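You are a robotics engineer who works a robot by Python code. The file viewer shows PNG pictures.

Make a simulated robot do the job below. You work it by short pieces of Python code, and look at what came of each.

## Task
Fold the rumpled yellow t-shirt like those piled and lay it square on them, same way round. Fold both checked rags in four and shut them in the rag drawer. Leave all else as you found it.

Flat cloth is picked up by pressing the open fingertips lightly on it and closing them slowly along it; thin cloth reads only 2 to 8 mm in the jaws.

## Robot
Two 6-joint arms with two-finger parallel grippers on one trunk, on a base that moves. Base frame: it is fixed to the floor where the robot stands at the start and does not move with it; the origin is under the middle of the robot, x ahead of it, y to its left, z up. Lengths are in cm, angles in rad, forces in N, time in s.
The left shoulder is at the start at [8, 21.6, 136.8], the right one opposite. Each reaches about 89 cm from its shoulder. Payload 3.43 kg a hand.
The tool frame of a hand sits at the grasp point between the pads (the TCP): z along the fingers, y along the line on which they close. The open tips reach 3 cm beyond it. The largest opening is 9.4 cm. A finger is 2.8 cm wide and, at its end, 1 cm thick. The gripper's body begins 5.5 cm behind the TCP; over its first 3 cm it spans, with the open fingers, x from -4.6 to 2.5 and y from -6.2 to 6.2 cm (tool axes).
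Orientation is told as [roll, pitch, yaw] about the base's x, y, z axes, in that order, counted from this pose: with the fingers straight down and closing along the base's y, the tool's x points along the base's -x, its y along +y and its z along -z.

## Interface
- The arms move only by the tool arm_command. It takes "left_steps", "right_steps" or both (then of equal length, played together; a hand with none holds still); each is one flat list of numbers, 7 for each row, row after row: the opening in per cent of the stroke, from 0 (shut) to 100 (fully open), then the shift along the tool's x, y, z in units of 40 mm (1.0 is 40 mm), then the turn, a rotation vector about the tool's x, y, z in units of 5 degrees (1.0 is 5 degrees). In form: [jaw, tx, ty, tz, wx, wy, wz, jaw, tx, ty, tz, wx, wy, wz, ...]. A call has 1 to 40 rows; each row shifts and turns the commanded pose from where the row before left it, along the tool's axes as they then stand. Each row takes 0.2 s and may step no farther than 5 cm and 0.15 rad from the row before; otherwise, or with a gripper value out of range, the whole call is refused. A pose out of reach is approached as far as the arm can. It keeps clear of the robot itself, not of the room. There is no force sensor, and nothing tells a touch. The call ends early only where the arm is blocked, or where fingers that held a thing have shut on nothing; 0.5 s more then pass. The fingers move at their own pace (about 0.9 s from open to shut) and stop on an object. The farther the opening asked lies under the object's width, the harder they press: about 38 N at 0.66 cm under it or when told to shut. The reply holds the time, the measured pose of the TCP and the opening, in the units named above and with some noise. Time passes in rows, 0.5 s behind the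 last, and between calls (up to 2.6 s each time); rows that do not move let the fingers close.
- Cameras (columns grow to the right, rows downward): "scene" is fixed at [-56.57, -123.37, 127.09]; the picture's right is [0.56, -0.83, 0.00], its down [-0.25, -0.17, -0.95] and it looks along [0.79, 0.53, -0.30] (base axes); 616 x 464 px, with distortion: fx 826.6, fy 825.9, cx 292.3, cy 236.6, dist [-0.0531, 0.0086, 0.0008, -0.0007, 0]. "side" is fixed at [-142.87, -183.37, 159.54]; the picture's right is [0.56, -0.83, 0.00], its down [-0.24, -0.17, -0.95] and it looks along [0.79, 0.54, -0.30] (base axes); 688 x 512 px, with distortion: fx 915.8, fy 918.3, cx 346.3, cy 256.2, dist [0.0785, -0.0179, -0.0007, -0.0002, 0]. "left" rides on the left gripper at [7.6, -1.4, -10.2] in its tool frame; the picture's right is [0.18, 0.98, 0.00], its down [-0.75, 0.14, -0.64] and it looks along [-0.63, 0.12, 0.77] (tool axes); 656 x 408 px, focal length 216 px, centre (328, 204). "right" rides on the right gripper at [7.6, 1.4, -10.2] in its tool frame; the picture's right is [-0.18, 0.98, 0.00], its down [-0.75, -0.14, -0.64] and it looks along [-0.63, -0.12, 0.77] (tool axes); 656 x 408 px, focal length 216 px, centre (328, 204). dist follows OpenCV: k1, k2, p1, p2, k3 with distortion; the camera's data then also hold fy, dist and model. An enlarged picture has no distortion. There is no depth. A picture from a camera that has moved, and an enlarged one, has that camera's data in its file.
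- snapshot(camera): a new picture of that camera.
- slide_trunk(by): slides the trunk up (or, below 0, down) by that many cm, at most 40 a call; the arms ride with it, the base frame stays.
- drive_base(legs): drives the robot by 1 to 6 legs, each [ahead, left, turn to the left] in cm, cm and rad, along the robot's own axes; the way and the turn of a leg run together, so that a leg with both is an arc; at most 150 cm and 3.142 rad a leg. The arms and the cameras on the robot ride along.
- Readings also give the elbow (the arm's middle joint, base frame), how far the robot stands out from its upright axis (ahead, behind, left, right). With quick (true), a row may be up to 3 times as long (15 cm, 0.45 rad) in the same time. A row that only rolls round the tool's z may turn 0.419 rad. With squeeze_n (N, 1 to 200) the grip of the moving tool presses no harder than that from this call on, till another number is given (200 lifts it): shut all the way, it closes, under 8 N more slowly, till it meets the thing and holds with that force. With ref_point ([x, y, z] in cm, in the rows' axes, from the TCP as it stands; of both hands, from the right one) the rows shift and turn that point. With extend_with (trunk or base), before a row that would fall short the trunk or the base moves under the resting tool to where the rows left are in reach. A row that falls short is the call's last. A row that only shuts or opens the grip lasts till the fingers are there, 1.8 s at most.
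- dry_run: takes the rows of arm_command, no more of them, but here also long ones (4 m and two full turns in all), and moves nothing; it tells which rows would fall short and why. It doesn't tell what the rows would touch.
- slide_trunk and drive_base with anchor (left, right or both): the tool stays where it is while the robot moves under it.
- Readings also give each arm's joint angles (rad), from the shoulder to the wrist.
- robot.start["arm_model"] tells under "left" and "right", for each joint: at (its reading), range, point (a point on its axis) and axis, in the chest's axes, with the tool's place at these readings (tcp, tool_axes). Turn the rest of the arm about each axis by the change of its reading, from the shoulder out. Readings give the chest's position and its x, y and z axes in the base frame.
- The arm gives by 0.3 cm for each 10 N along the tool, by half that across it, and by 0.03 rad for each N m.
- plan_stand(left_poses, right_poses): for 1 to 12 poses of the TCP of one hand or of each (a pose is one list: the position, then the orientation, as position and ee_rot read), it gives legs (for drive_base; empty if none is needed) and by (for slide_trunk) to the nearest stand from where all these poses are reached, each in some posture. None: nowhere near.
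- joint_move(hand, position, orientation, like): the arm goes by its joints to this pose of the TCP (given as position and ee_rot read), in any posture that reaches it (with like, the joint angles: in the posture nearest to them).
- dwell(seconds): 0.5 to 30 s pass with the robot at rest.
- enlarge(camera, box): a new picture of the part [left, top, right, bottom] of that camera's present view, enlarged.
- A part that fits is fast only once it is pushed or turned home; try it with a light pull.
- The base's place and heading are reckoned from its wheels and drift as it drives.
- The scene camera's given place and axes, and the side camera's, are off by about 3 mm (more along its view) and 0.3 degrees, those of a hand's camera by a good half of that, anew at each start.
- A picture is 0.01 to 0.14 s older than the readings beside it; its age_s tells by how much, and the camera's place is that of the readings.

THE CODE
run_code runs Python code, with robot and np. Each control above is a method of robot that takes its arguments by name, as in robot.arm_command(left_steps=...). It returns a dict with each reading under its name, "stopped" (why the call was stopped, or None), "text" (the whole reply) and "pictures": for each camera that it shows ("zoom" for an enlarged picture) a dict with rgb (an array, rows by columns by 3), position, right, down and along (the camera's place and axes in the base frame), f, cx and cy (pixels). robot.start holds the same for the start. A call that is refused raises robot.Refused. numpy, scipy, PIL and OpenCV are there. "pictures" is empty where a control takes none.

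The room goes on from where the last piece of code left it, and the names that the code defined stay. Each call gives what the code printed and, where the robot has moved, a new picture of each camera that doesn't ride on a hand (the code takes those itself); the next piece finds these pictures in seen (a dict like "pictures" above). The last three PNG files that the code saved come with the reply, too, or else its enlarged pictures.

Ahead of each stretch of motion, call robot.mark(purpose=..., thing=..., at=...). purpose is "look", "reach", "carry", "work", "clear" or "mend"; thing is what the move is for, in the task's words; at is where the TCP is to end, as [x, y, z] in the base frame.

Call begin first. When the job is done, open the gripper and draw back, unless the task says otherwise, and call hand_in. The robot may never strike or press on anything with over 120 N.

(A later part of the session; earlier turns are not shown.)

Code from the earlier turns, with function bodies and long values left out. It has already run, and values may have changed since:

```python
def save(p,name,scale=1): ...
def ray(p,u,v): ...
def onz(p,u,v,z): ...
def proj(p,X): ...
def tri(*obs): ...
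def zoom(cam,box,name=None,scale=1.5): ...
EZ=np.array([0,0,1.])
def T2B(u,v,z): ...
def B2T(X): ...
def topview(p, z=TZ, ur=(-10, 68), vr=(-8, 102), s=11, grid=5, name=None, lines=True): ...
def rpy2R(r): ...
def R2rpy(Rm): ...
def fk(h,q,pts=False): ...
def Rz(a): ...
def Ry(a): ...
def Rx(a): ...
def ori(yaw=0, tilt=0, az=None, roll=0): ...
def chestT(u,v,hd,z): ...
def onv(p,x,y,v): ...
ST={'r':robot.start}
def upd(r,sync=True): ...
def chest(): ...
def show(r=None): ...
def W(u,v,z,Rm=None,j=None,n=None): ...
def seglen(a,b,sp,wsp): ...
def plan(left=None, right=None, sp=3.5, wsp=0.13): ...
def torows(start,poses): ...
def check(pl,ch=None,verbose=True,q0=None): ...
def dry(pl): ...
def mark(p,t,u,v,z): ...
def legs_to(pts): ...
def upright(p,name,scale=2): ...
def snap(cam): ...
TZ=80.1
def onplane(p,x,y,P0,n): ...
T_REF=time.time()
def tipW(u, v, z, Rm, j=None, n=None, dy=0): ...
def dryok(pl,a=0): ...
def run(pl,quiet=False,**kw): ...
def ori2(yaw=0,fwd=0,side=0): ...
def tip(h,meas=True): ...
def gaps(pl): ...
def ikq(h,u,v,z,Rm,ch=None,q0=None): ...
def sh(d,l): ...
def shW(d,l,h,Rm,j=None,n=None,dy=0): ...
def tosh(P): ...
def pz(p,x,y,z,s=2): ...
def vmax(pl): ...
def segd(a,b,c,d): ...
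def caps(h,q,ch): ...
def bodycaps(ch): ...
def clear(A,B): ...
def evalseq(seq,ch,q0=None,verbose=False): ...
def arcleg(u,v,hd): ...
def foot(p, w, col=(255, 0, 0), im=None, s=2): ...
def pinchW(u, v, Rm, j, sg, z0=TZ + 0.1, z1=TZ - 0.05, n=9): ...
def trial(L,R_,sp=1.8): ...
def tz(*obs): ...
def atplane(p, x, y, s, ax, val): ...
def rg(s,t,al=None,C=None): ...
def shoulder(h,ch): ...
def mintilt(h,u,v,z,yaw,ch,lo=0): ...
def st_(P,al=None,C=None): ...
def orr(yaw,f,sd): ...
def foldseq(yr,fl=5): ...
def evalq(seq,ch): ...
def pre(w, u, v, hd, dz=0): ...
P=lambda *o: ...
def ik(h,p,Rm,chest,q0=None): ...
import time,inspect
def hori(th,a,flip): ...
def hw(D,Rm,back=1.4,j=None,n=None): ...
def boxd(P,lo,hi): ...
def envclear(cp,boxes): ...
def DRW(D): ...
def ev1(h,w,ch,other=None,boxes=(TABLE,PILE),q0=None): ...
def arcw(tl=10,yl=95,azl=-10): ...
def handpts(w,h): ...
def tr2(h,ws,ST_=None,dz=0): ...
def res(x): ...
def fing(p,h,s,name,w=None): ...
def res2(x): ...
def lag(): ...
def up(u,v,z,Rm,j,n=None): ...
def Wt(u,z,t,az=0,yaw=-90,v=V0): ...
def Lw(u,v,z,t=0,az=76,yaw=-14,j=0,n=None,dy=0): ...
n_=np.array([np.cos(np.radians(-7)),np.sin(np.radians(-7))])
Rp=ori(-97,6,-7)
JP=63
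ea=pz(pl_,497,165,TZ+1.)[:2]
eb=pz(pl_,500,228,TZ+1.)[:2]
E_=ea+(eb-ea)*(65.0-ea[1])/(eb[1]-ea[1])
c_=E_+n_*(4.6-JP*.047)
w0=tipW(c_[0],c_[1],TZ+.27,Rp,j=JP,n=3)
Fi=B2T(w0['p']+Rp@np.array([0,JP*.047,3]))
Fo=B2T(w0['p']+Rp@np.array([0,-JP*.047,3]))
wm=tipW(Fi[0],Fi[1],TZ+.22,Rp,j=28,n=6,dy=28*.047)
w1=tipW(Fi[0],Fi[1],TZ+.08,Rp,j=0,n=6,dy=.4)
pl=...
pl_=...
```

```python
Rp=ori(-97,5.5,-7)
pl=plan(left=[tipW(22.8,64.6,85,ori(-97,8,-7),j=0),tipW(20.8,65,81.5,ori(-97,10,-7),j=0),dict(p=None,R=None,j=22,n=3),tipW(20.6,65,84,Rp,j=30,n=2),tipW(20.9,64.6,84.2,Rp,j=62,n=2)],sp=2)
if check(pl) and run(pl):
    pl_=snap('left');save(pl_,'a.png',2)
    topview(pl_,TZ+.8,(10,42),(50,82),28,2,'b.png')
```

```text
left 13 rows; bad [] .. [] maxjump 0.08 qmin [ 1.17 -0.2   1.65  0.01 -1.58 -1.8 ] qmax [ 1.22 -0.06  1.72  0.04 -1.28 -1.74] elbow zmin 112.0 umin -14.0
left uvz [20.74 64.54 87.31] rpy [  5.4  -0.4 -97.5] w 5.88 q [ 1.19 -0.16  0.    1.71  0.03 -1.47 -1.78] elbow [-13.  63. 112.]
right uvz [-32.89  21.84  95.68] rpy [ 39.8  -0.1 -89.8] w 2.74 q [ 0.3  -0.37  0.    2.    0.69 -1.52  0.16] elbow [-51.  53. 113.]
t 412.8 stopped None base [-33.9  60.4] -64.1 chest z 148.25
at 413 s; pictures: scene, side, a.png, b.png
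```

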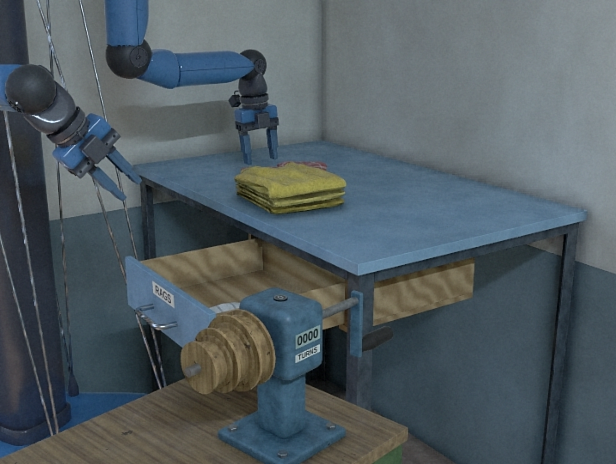

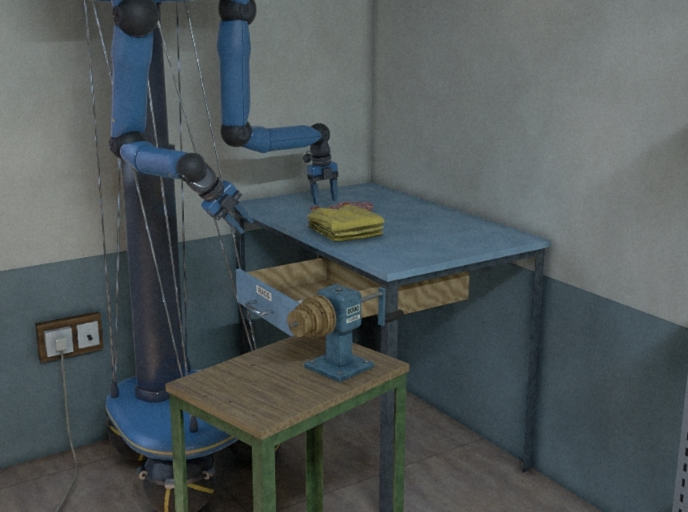

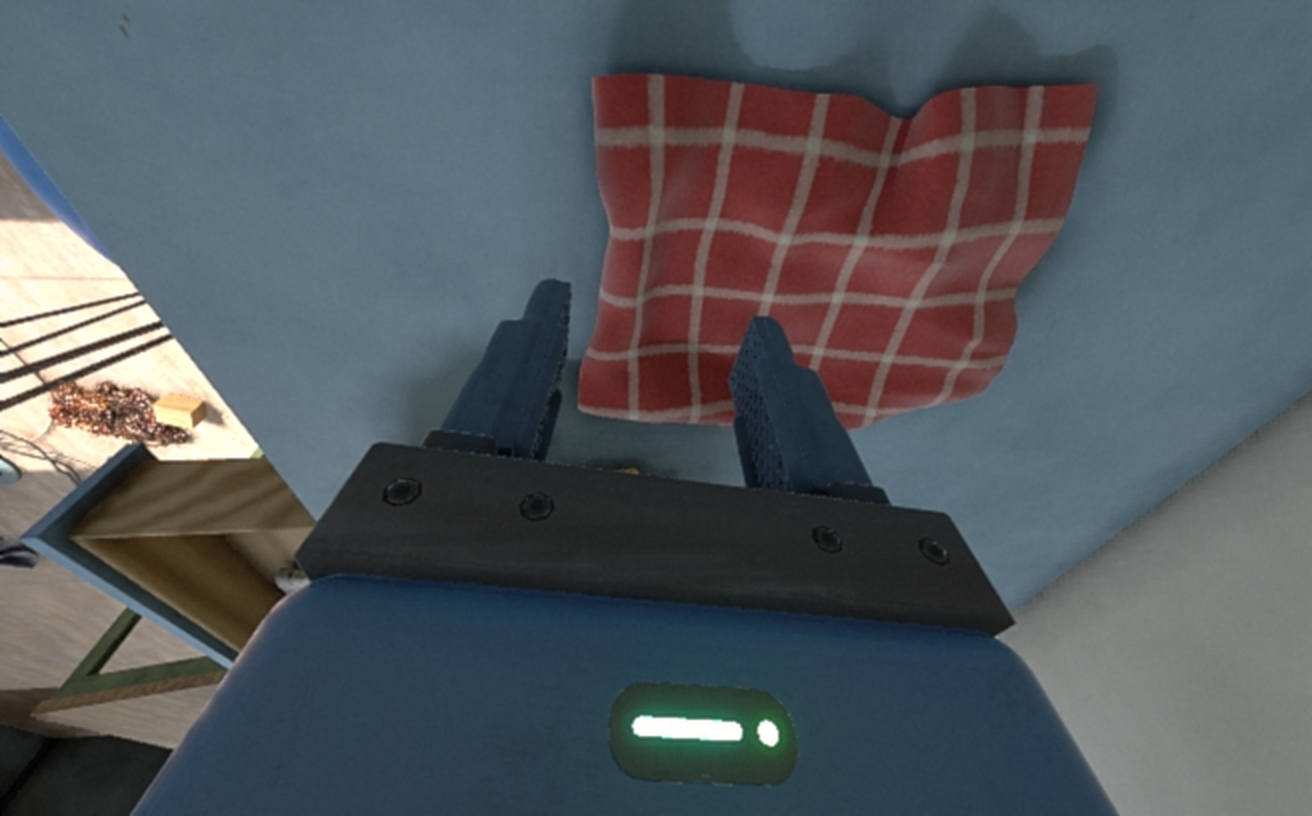

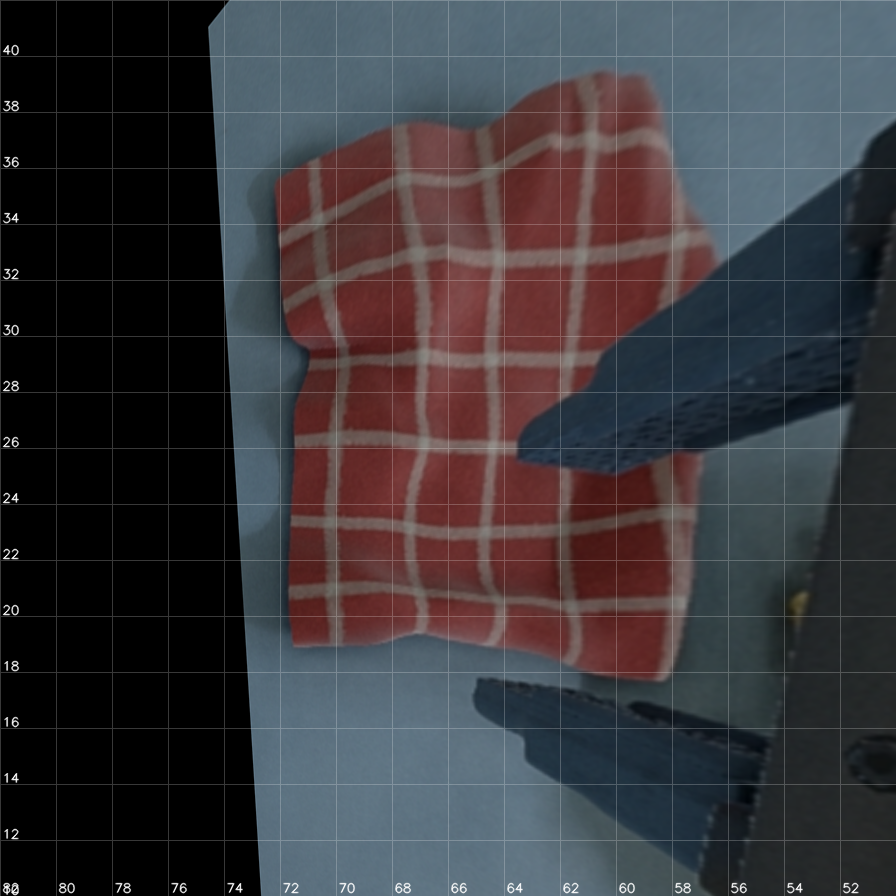

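```python
Fi=np.array([23.9,64.2])
def pz_(j,n,zi=.55,zo=-.12):
    g=max(j*.094,.9);t=min(22,np.degrees(np.arcsin((zi-zo)/(g+.8))))
    return tipW(Fi[0],Fi[1],TZ+zi,ori(-97,t,-7),j=j,n=n,dy=g/2)
w0=pz_(66,3);print(B2T(w0['p']+w0['R']@np.array([0,-66*.047,3])).round(2))
pl=plan(left=[dict(w0,p=w0['p']+1.6*EZ,n=2),w0,dict(p=None,R=None,j=None,n=1),pz_(50,3),pz_(36,3),pz_(24,3)],sp=2.5)
if check(pl) and run(pl):
    r=ST['r'];Rm=rpy2R(r['left_ee_rot']);print('outer tip',B2T(np.array(r['left_position'])+Rm@np.array([0,-r['left_width']/2,3])).round(2),'inner',B2T(np.array(r['left_position'])+Rm@np.array([0,r['left_width']/2,3])).round(2))
    zl=zoom('left',[220,0,460,220],'a.png',2)
```

```text
[17.77 64.95 80.06]
left 15 rows; bad [] .. [] maxjump 0.04 qmin [ 1.19 -0.16  1.57  0.02 -1.42 -1.78] qmax [ 1.2  -0.14  1.68  0.05 -1.2  -1.77] elbow zmin 112.0 umin -13.0
left uvz [22.21 64.35 83.48] rpy [ 12.5  -0.1 -97.1] w 2.28 q [ 1.19 -0.16  0.    1.58  0.05 -1.21 -1.78] elbow [-13.  63. 112.]
right uvz [-32.9   21.83  95.68] rpy [ 39.9  -0.1 -89.8] w 2.74 q [ 0.3  -0.37  0.    2.    0.69 -1.52  0.16] elbow [-51.  53. 113.]
t 416.3 stopped None base [-33.9  60.4] -64.1 chest z 148.25
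outer tip [21.75 64.4  80.3 ] inner [23.96 64.13 80.8 ]
at 416 s; pictures: scene, side, a.png
```

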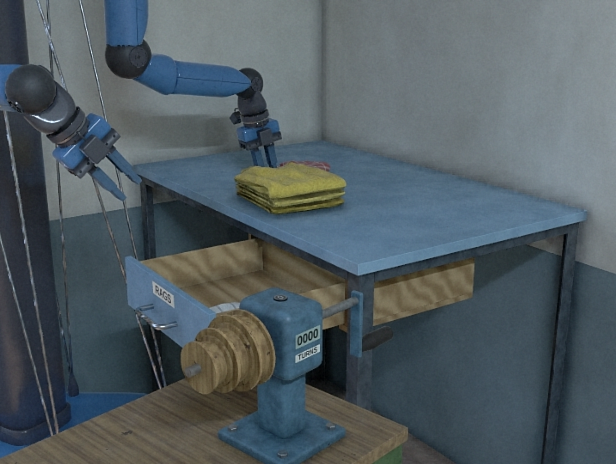

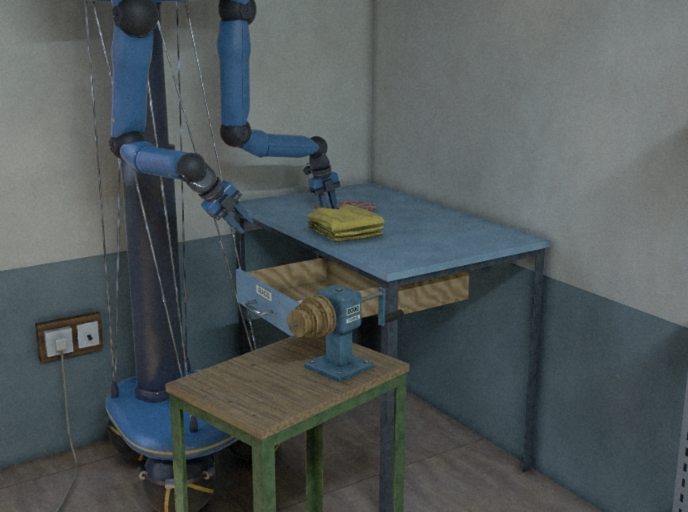

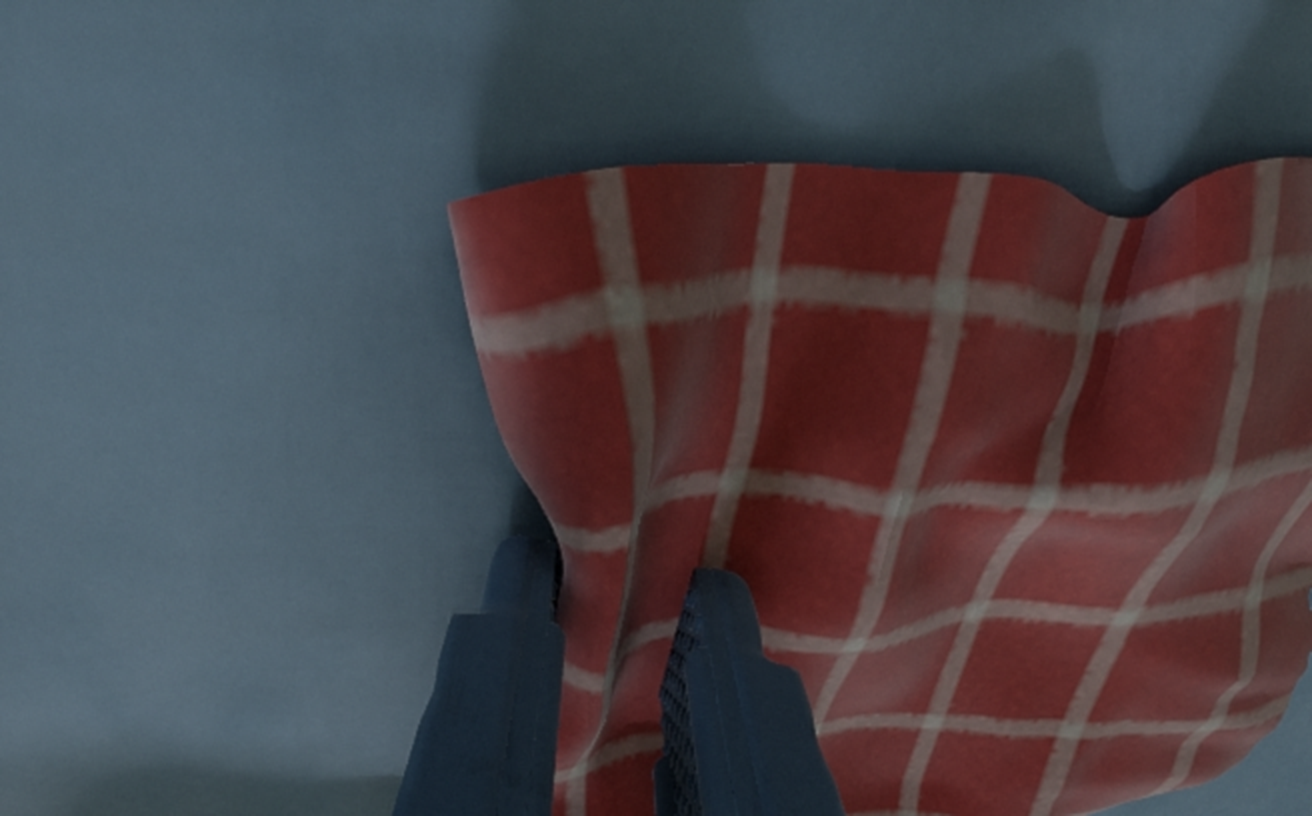

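```python
pl=plan(left=[pz_(14,3,.52,-.15),pz_(0,4,.47,-.2),dict(p=None,R=None,j=0,n=2)],sp=2.5)
if check(pl) and run(pl):
    zl=zoom('left',[220,0,460,220],'a.png',2)
    if ST['r']['left_width']>.2:
        Fc=tip('left')
        run(plan(left=[tipW(Fc[0]+.5,Fc[1],TZ+3,ori(-97,16,-7),j=0,n=2),tipW(Fc[0]+2.5,Fc[1]-.3,TZ+9,ori(-97,8,-7),j=0)],sp=2))
        pl_=snap('left');save(pl_,'b.png',2)
        zs=zoom('scene',[230,115,330,185],'c.png',1.8)
```

```text
left 9 rows; bad [] .. [] maxjump 0.05 qmin [ 1.2  -0.23  1.59  0.06 -1.16 -1.83] qmax [ 1.22 -0.18  1.6   0.1  -1.   -1.79] elbow zmin 112.0 umin -15.0
left uvz [22.39 64.27 83.45] rpy [ 20.7  -0.5 -97.2] w 0.42 q [ 1.22 -0.22  0.    1.61  0.1  -1.04 -1.83] elbow [-15.  62. 112.]
right uvz [-32.92  21.84  95.68] rpy [ 39.9  -0.1 -89.8] w 2.74 q [ 0.3  -0.37  0.    2.    0.69 -1.52  0.16] elbow [-51.  53. 113.]
t 418.2 stopped None base [-33.9  60.4] -64.1 chest z 148.25
left uvz [25.71 63.77 92.21] rpy [  6.8  -0.4 -97.1] w 0.4 q [ 1.16 -0.04  0.    1.75  0.03 -1.59 -1.74] elbow [ -9.  63. 112.]
right uvz [-32.88  21.83  95.68] rpy [ 39.8  -0.1 -89.8] w 2.74 q [ 0.3  -0.37  0.    2.    0.69 -1.52  0.16] elbow [-51.  53. 113.]
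t 419.9 stopped None base [-33.9  60.4] -64.1 chest z 148.25
at 420 s; pictures: scene, side, a.png, b.png, c.png
```

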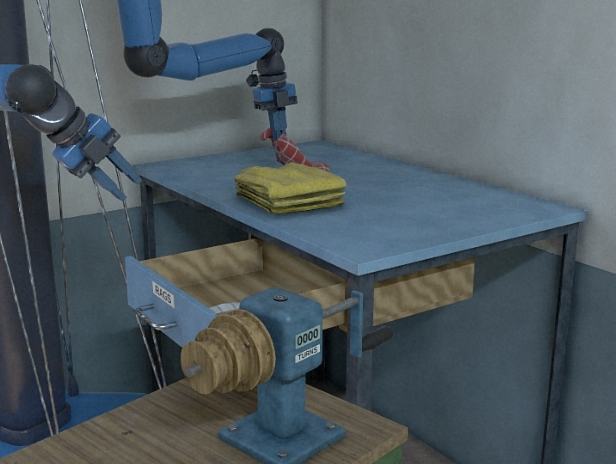

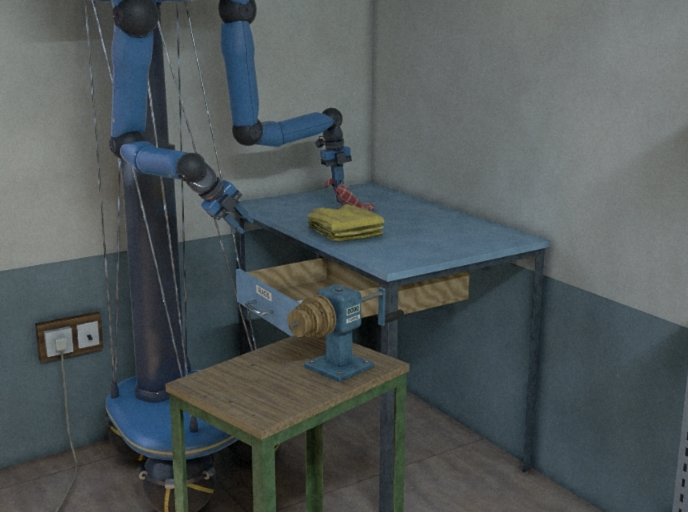

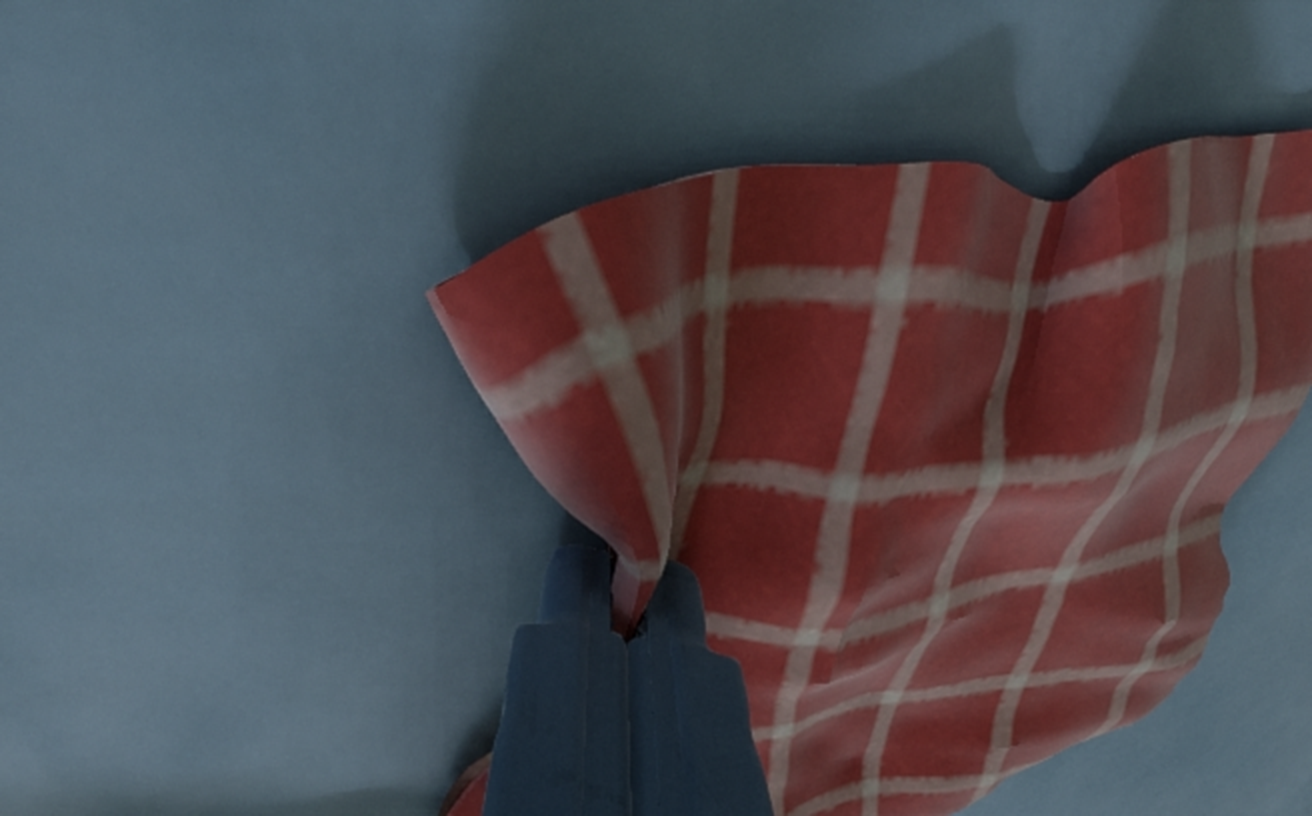

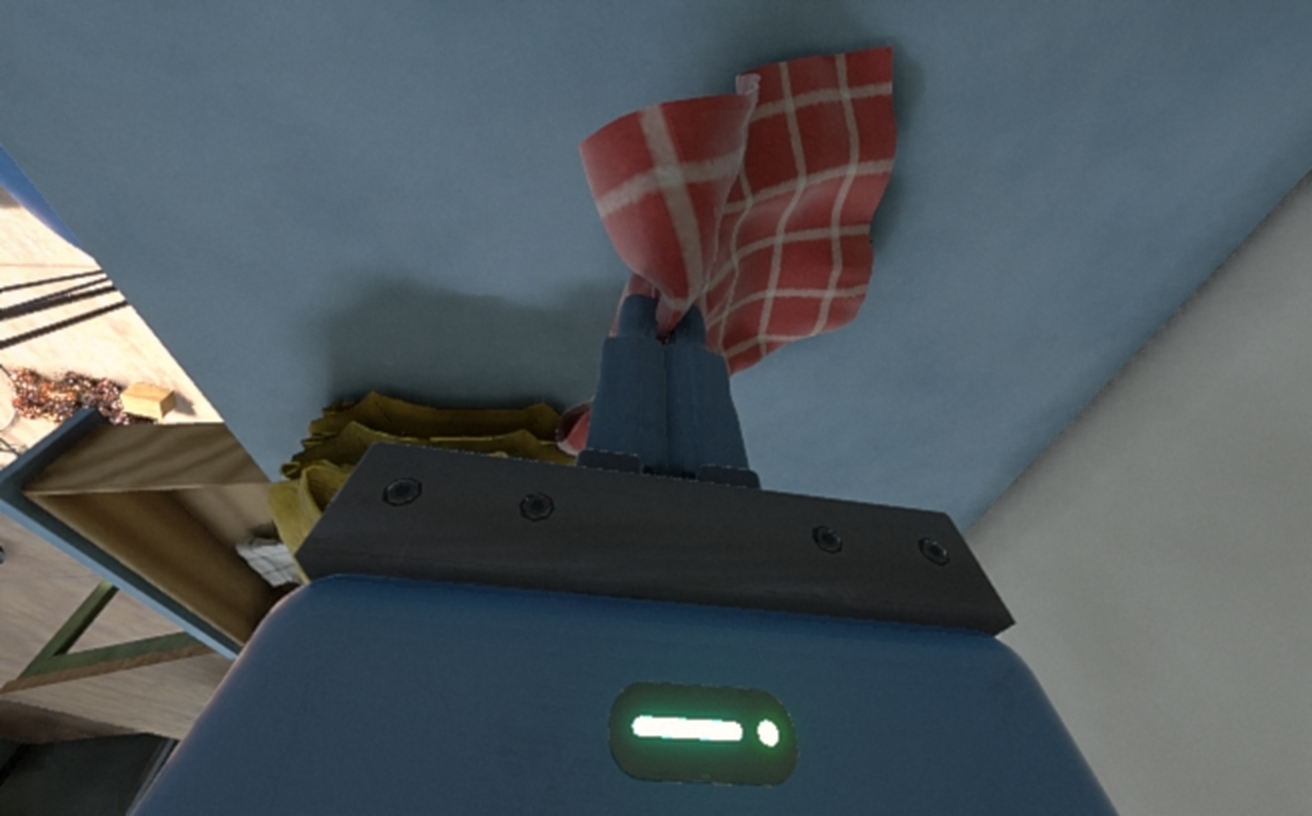

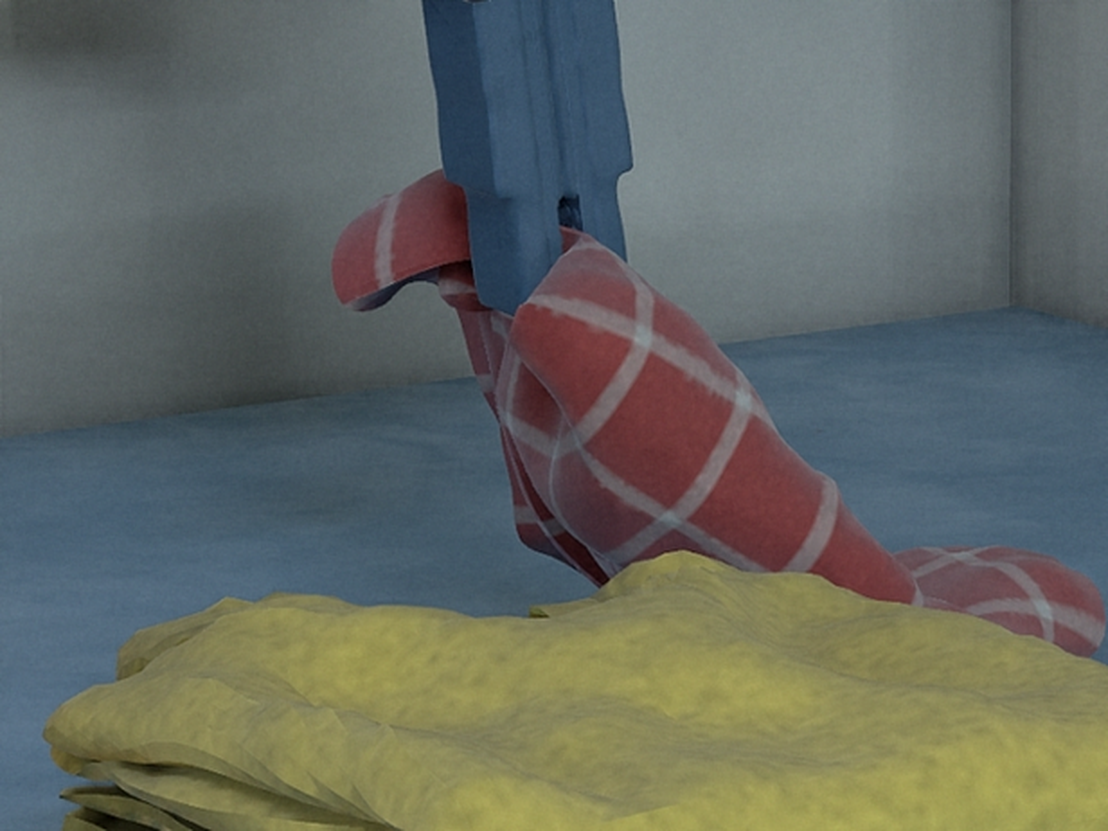

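```python
mark('carry','red checked rag',-19,30.7,71.6)
pl=plan(left=[tipW(30,63.5,97,ori(-96,10,-7),j=0),tipW(31,61,104.5,ori(-96,18,-7),j=0)],sp=2.4)
if check(pl) and run(pl):
    pl_=snap('left');save(pl_,'a.png',2)
    zs=zoom('scene',[245,50,365,175],'b.png',2)
```

```text
left 8 rows; bad [] .. [] maxjump 0.06 qmin [ 1.09 -0.04  1.8   0.02 -1.85 -1.73] qmax [ 1.16  0.06  2.09  0.03 -1.62 -1.64] elbow zmin 112.0 umin -8.0
left off cmd by [ 0.59 -0.04 -0.01]
left uvz [ 30.67  61.07 107.34] rpy [ 16.7  -0.4 -96.1] w 0.4 q [ 1.09  0.09  0.    2.06  0.03 -1.87 -1.64] elbow [ -4.  63. 112.]
right uvz [-32.89  21.84  95.68] rpy [ 39.8  -0.1 -89.8] w 2.74 q [ 0.3  -0.37  0.    2.    0.69 -1.52  0.16] elbow [-51.  53. 113.]
t 422.4 stopped None base [-33.9  60.4] -64.1 chest z 148.25
at 423 s; pictures: scene, side, a.png, b.png
```

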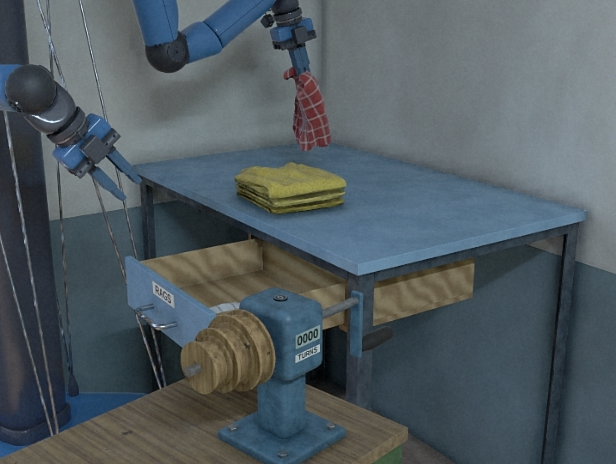

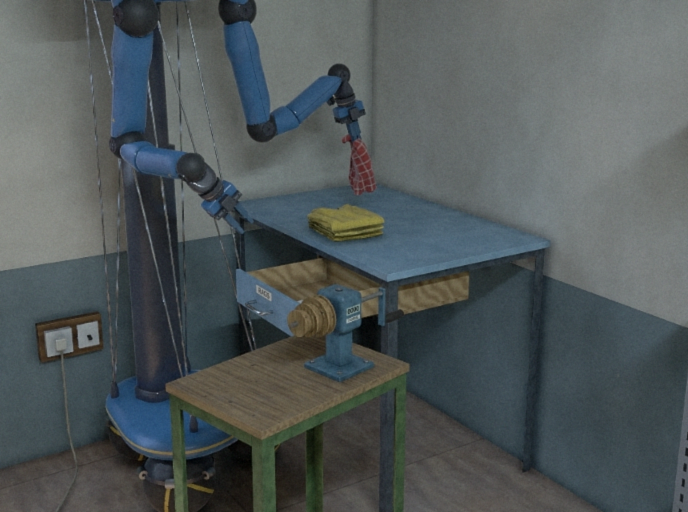

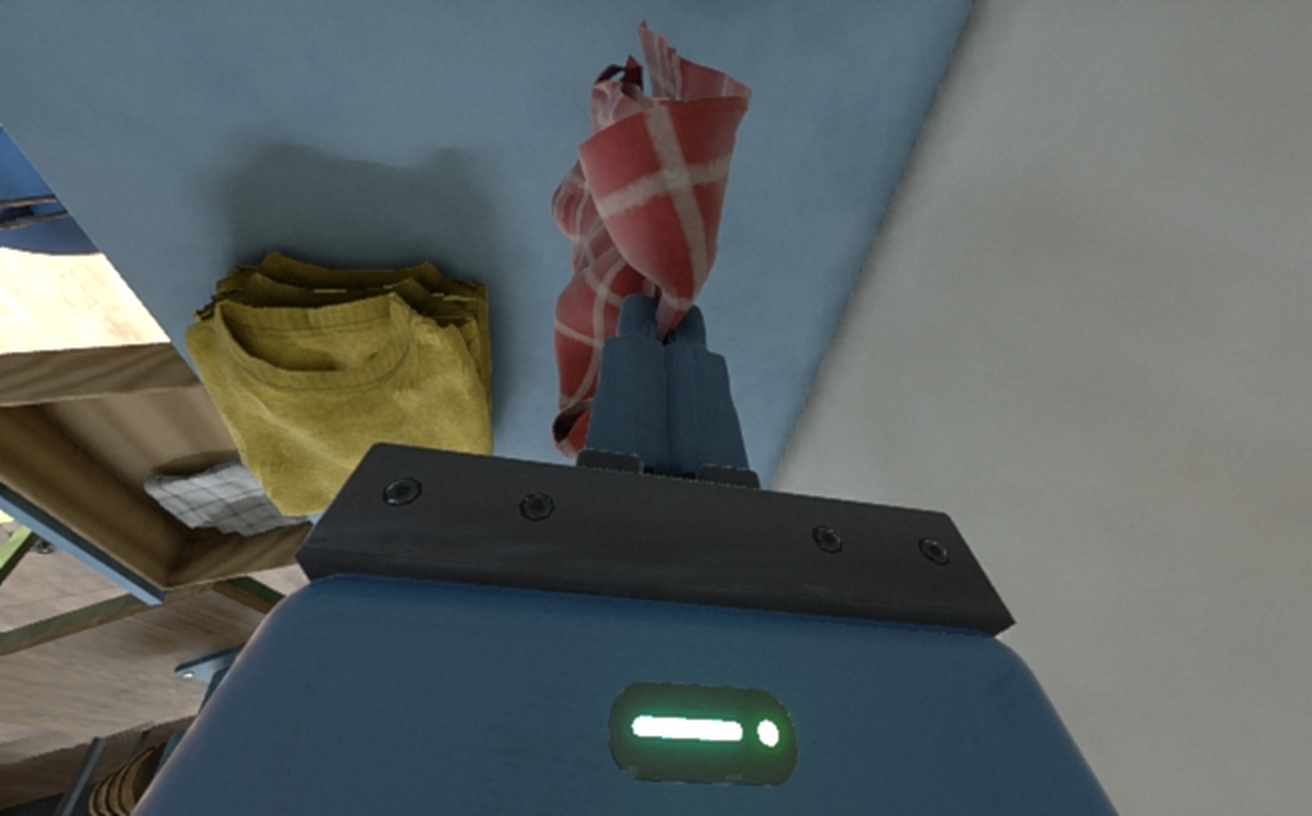

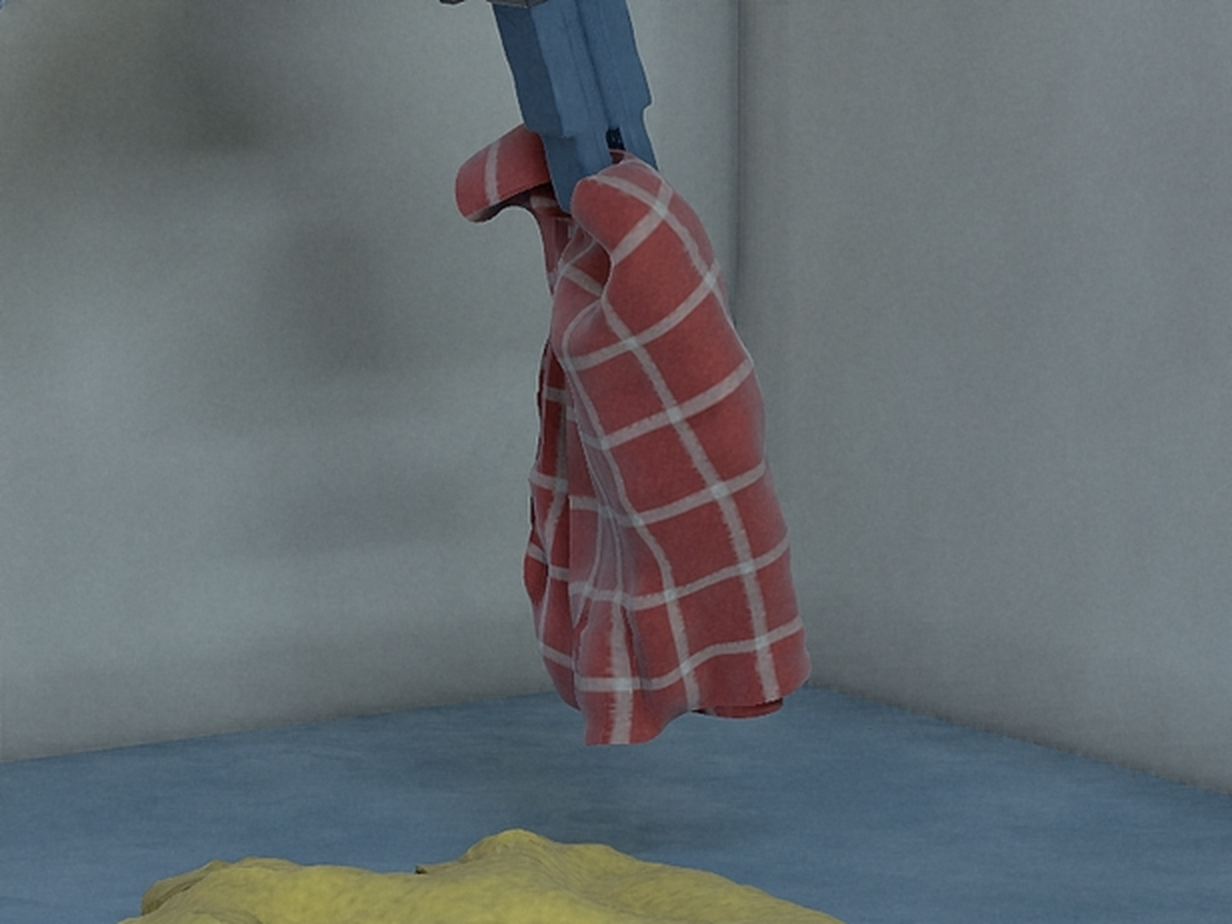

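```python
zl=zoom('left',[255,0,395,150],'a.png',2)
zs=zoom('scene',[280,105,345,160],'b.png',1.8)
zd=zoom('side',[330,130,395,200],'c.png',1.6)
print(tz((pl_,645,24,2),(zs,800,600,1.8)),atplane(zs,500,720,1.8,1,60.),tip('left'))
```

```text
(array([38.84, 67.11, 84.92]), array([3.43, 3.43])) [31.6 60.  85.6] [ 31.52379882  60.95669227 104.46619808]
at 423 s; pictures: a.png, b.png, c.png
```

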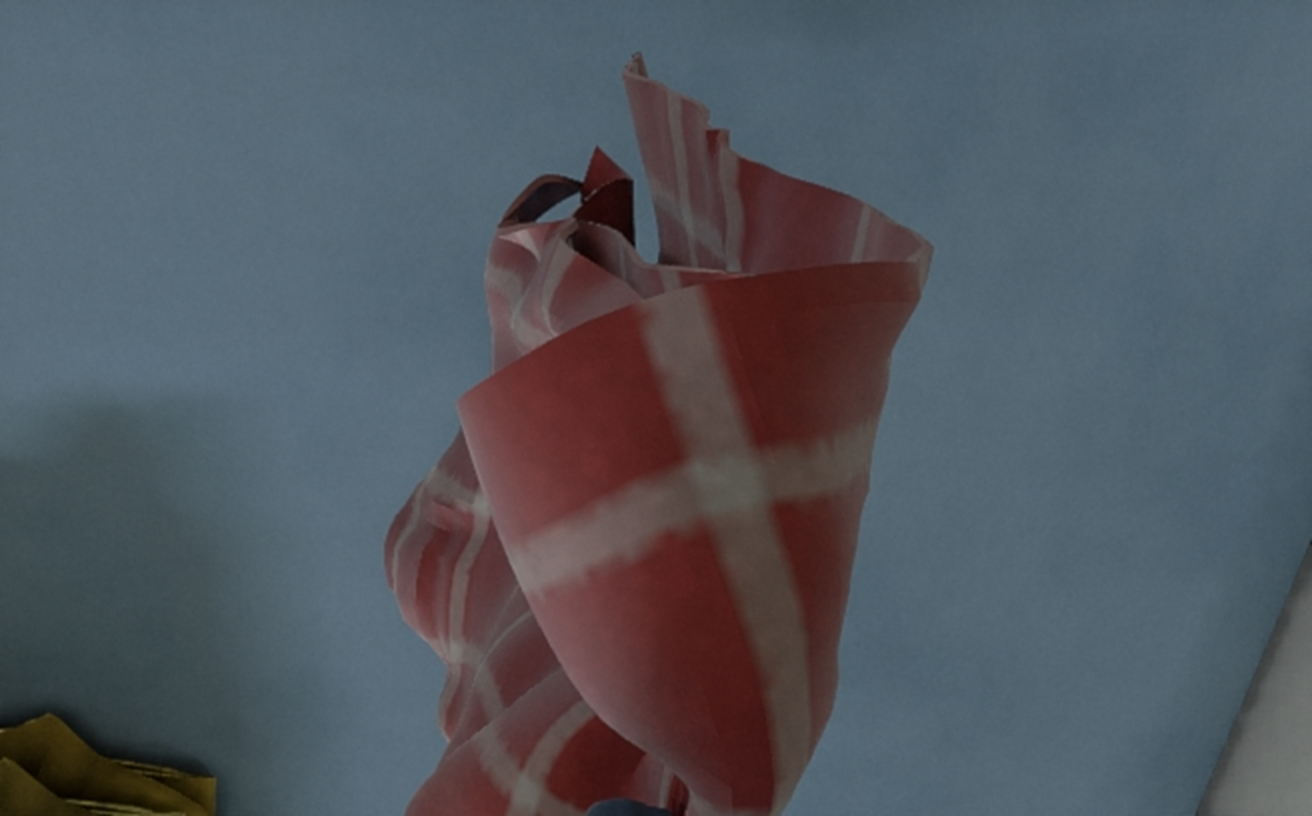

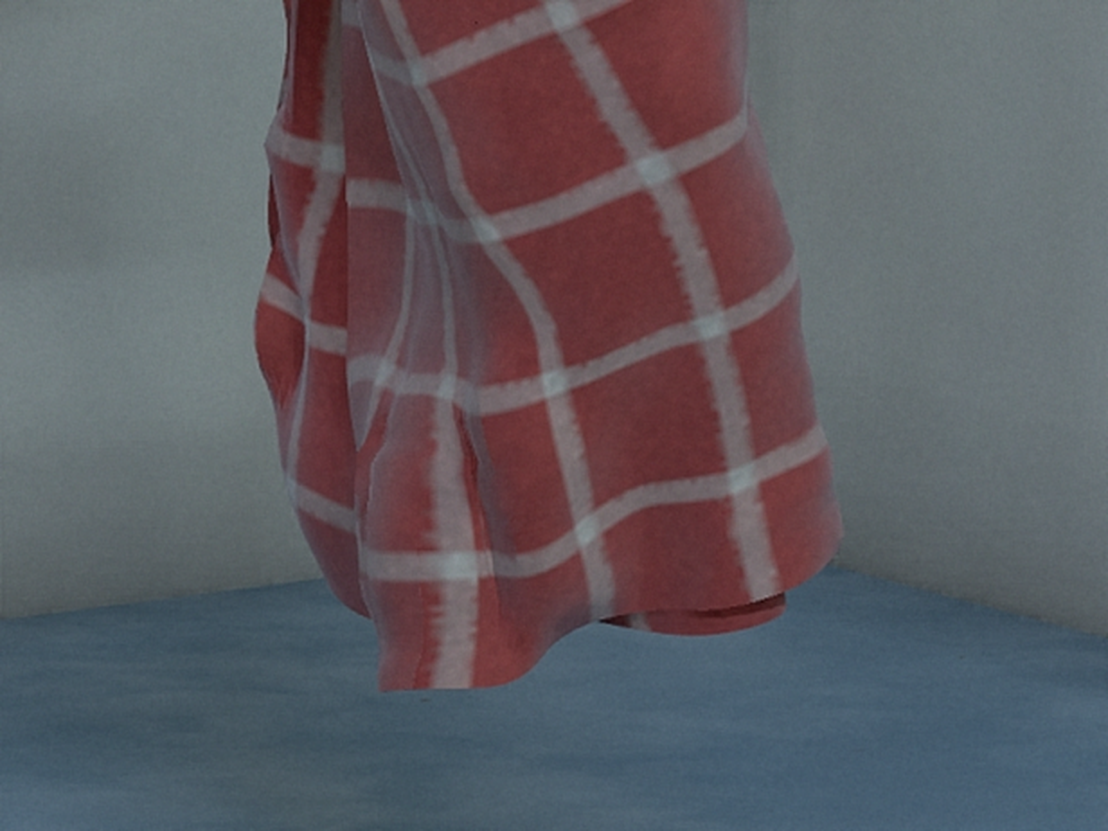

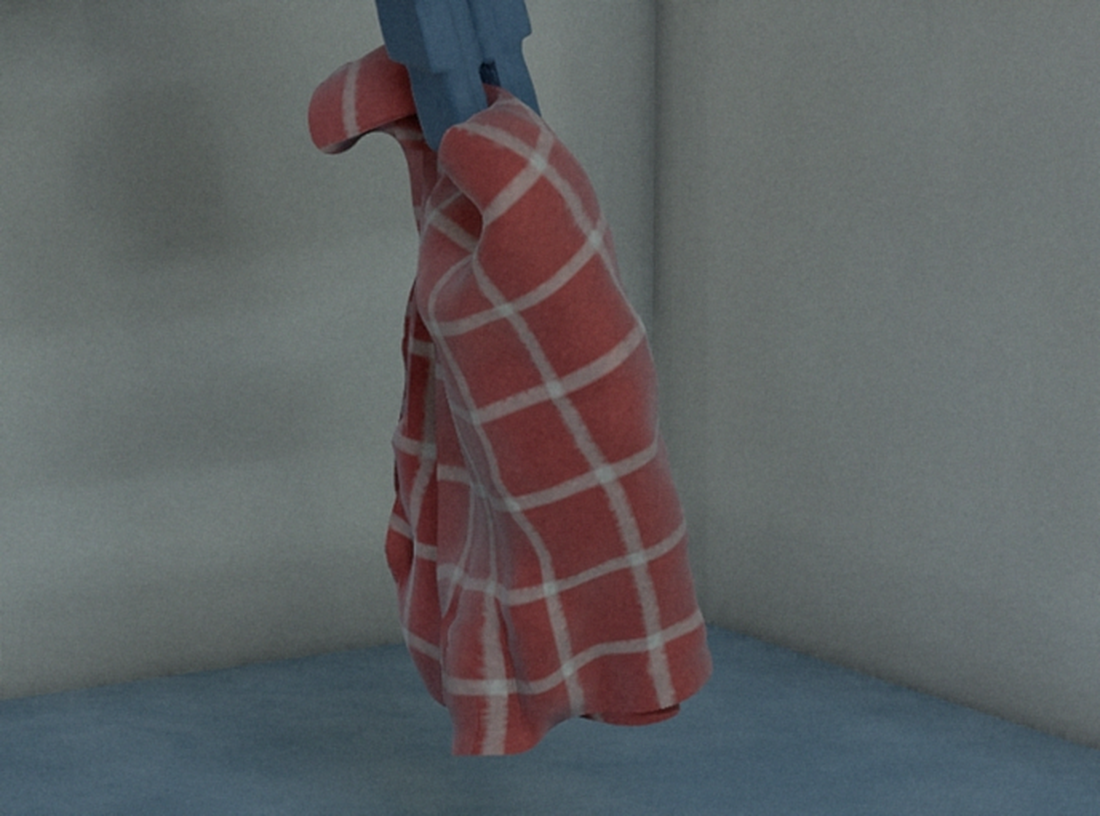

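```python
def Lq(u,v,z,t=0,az=0,yaw=-90,j=0,n=None,dy=0): return tipW(u,v,z,ori(yaw,t,az),j=j,n=n,dy=dy)
VL=22.3
La=[Lq(34,46,104,12,-15,-94),Lq(33.5,31,102.5,12,-28,-91),Lq(31,VL+.5,100,13,-30),Lq(27,VL,97.5,13,-25),Lq(22,VL,94,13,-20),Lq(14,VL,87,14,-12),Lq(8,VL,83.2,16,-6),Lq(1,VL,82.6,18,-4)]
Lb=[Lq(-6,24.5,81,18,-5,-94),Lq(-12,28,77,14,-5,-97),Lq(-16.5,30.3,73,8,0,-96),Lq(-19.8,30.8,69.2,3,0,-92)]
pl=plan(left=La,sp=2.4)
print(check(pl),trial(La,None,2.4),tr2('left',La+Lb))
qR=np.array(ST['r']['right_joint angles']);oc=caps('right',qR,chest());q=np.array(ST['r']['left_joint angles'])
for w in La[-2:]+Lb: print(ev1('left',w,chest(),oc,q0=np.array([0,.2,0,1.3,0,-1.3,-.3])),handpts(w,'left')[:,2].min().round(1))
```

```text
left 35 rows; bad [] .. [] maxjump 0.07 qmin [-0.34  0.09  1.25 -0.31 -1.88 -1.58] qmax [ 1.03  0.51  2.07  0.02 -1.34 -0.06] elbow zmin 112.0 umin -10.0
True (True, '') (True, '')
0.0 [-0.15, 0.19, 1.25, -0.26, -1.34, -0.25] body 4.7 env 9.6 arms 27.4 89.6
0.0 [-0.34, 0.15, 1.28, -0.31, -1.38, -0.06] body 2.5 env 11.2 arms 20.1 88.7
0.0 [-0.52, 0.09, 1.3, -0.32, -1.4, 0.05] body 0.6 env 14.0 arms 13.7 87.2
0.0 [-0.65, 0.05, 1.24, -0.25, -1.32, 0.14] body -0.9 env 16.2 arms 10.0 83.7
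0.0 [-0.73, 0.06, 1.1, -0.14, -1.2, 0.22] body -1.8 env 16.8 arms 8.4 80.5
0.0 [-0.77, 0.14, 0.86, -0.06, -1.02, 0.31] body -1.9 env 17.4 arms 7.7 77.4
at 423 s; pictures: scene, side
```

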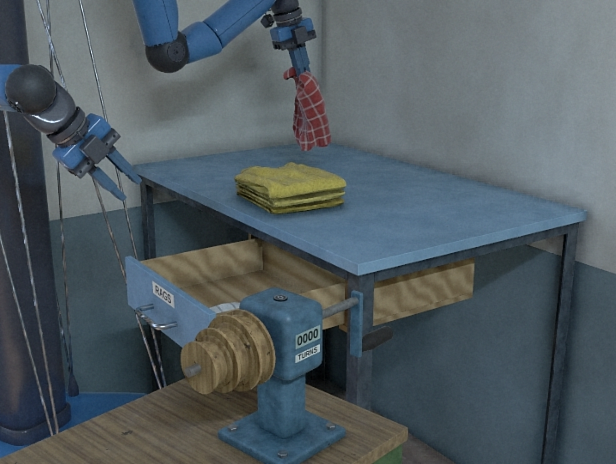

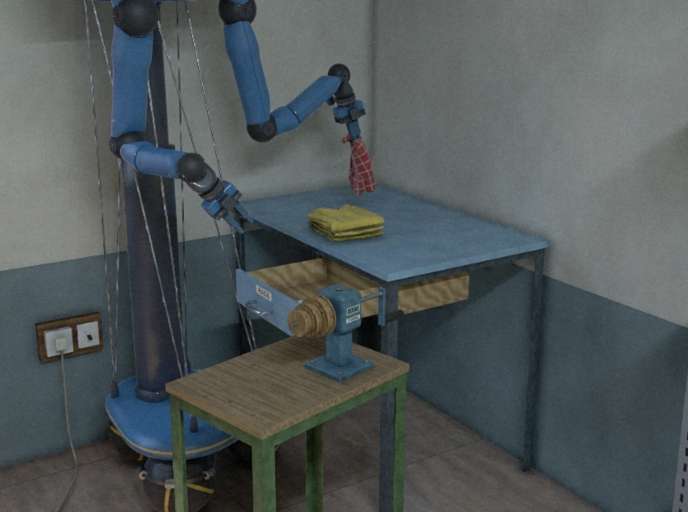

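```python
La=[Lq(34,46,104,12,-15,-94),Lq(33.5,31,102.5,12,-28,-91),Lq(32,VL+.5,100,13,-30),Lq(26,VL,97.3,13,-25),Lq(20,VL,93.8,13,-20),Lq(12,VL,87,14,-12),Lq(6.5,VL,83.2,16,-6),Lq(1,VL,82.4,18,-4)]
pl=plan(left=La,sp=2.3)
if check(pl) and run(pl):
    pl_=snap('left');save(pl_,'a.png',2)
    topview(pl_,TZ+.8,(-6,28),(8,36),28,2,'b.png')
    zs=zoom('scene',[260,170,420,270],'c.png',1.9)
```

```text
left 36 rows; bad [] .. [] maxjump 0.07 qmin [-0.34  0.09  1.27 -0.32 -1.88 -1.58] qmax [ 1.03  0.53  2.07  0.02 -1.36 -0.06] elbow zmin 112.0 umin -10.0
left off cmd by [-0.01  0.1   0.66]
left uvz [7.000e-02 2.247e+01 8.591e+01] rpy [ 16.4  -1.1 -90.5] w 0.4 q [-0.33  0.15  0.    1.31 -0.29 -1.4  -0.09] elbow [-10.  54. 113.]
right uvz [-32.89  21.82  95.68] rpy [ 39.8  -0.1 -89.8] w 2.74 q [ 0.3  -0.37  0.    2.    0.69 -1.52  0.16] elbow [-51.  53. 113.]
t 431.0 stopped None base [-33.9  60.4] -64.1 chest z 148.25
at 431 s; pictures: scene, side, a.png, b.png, c.png
```

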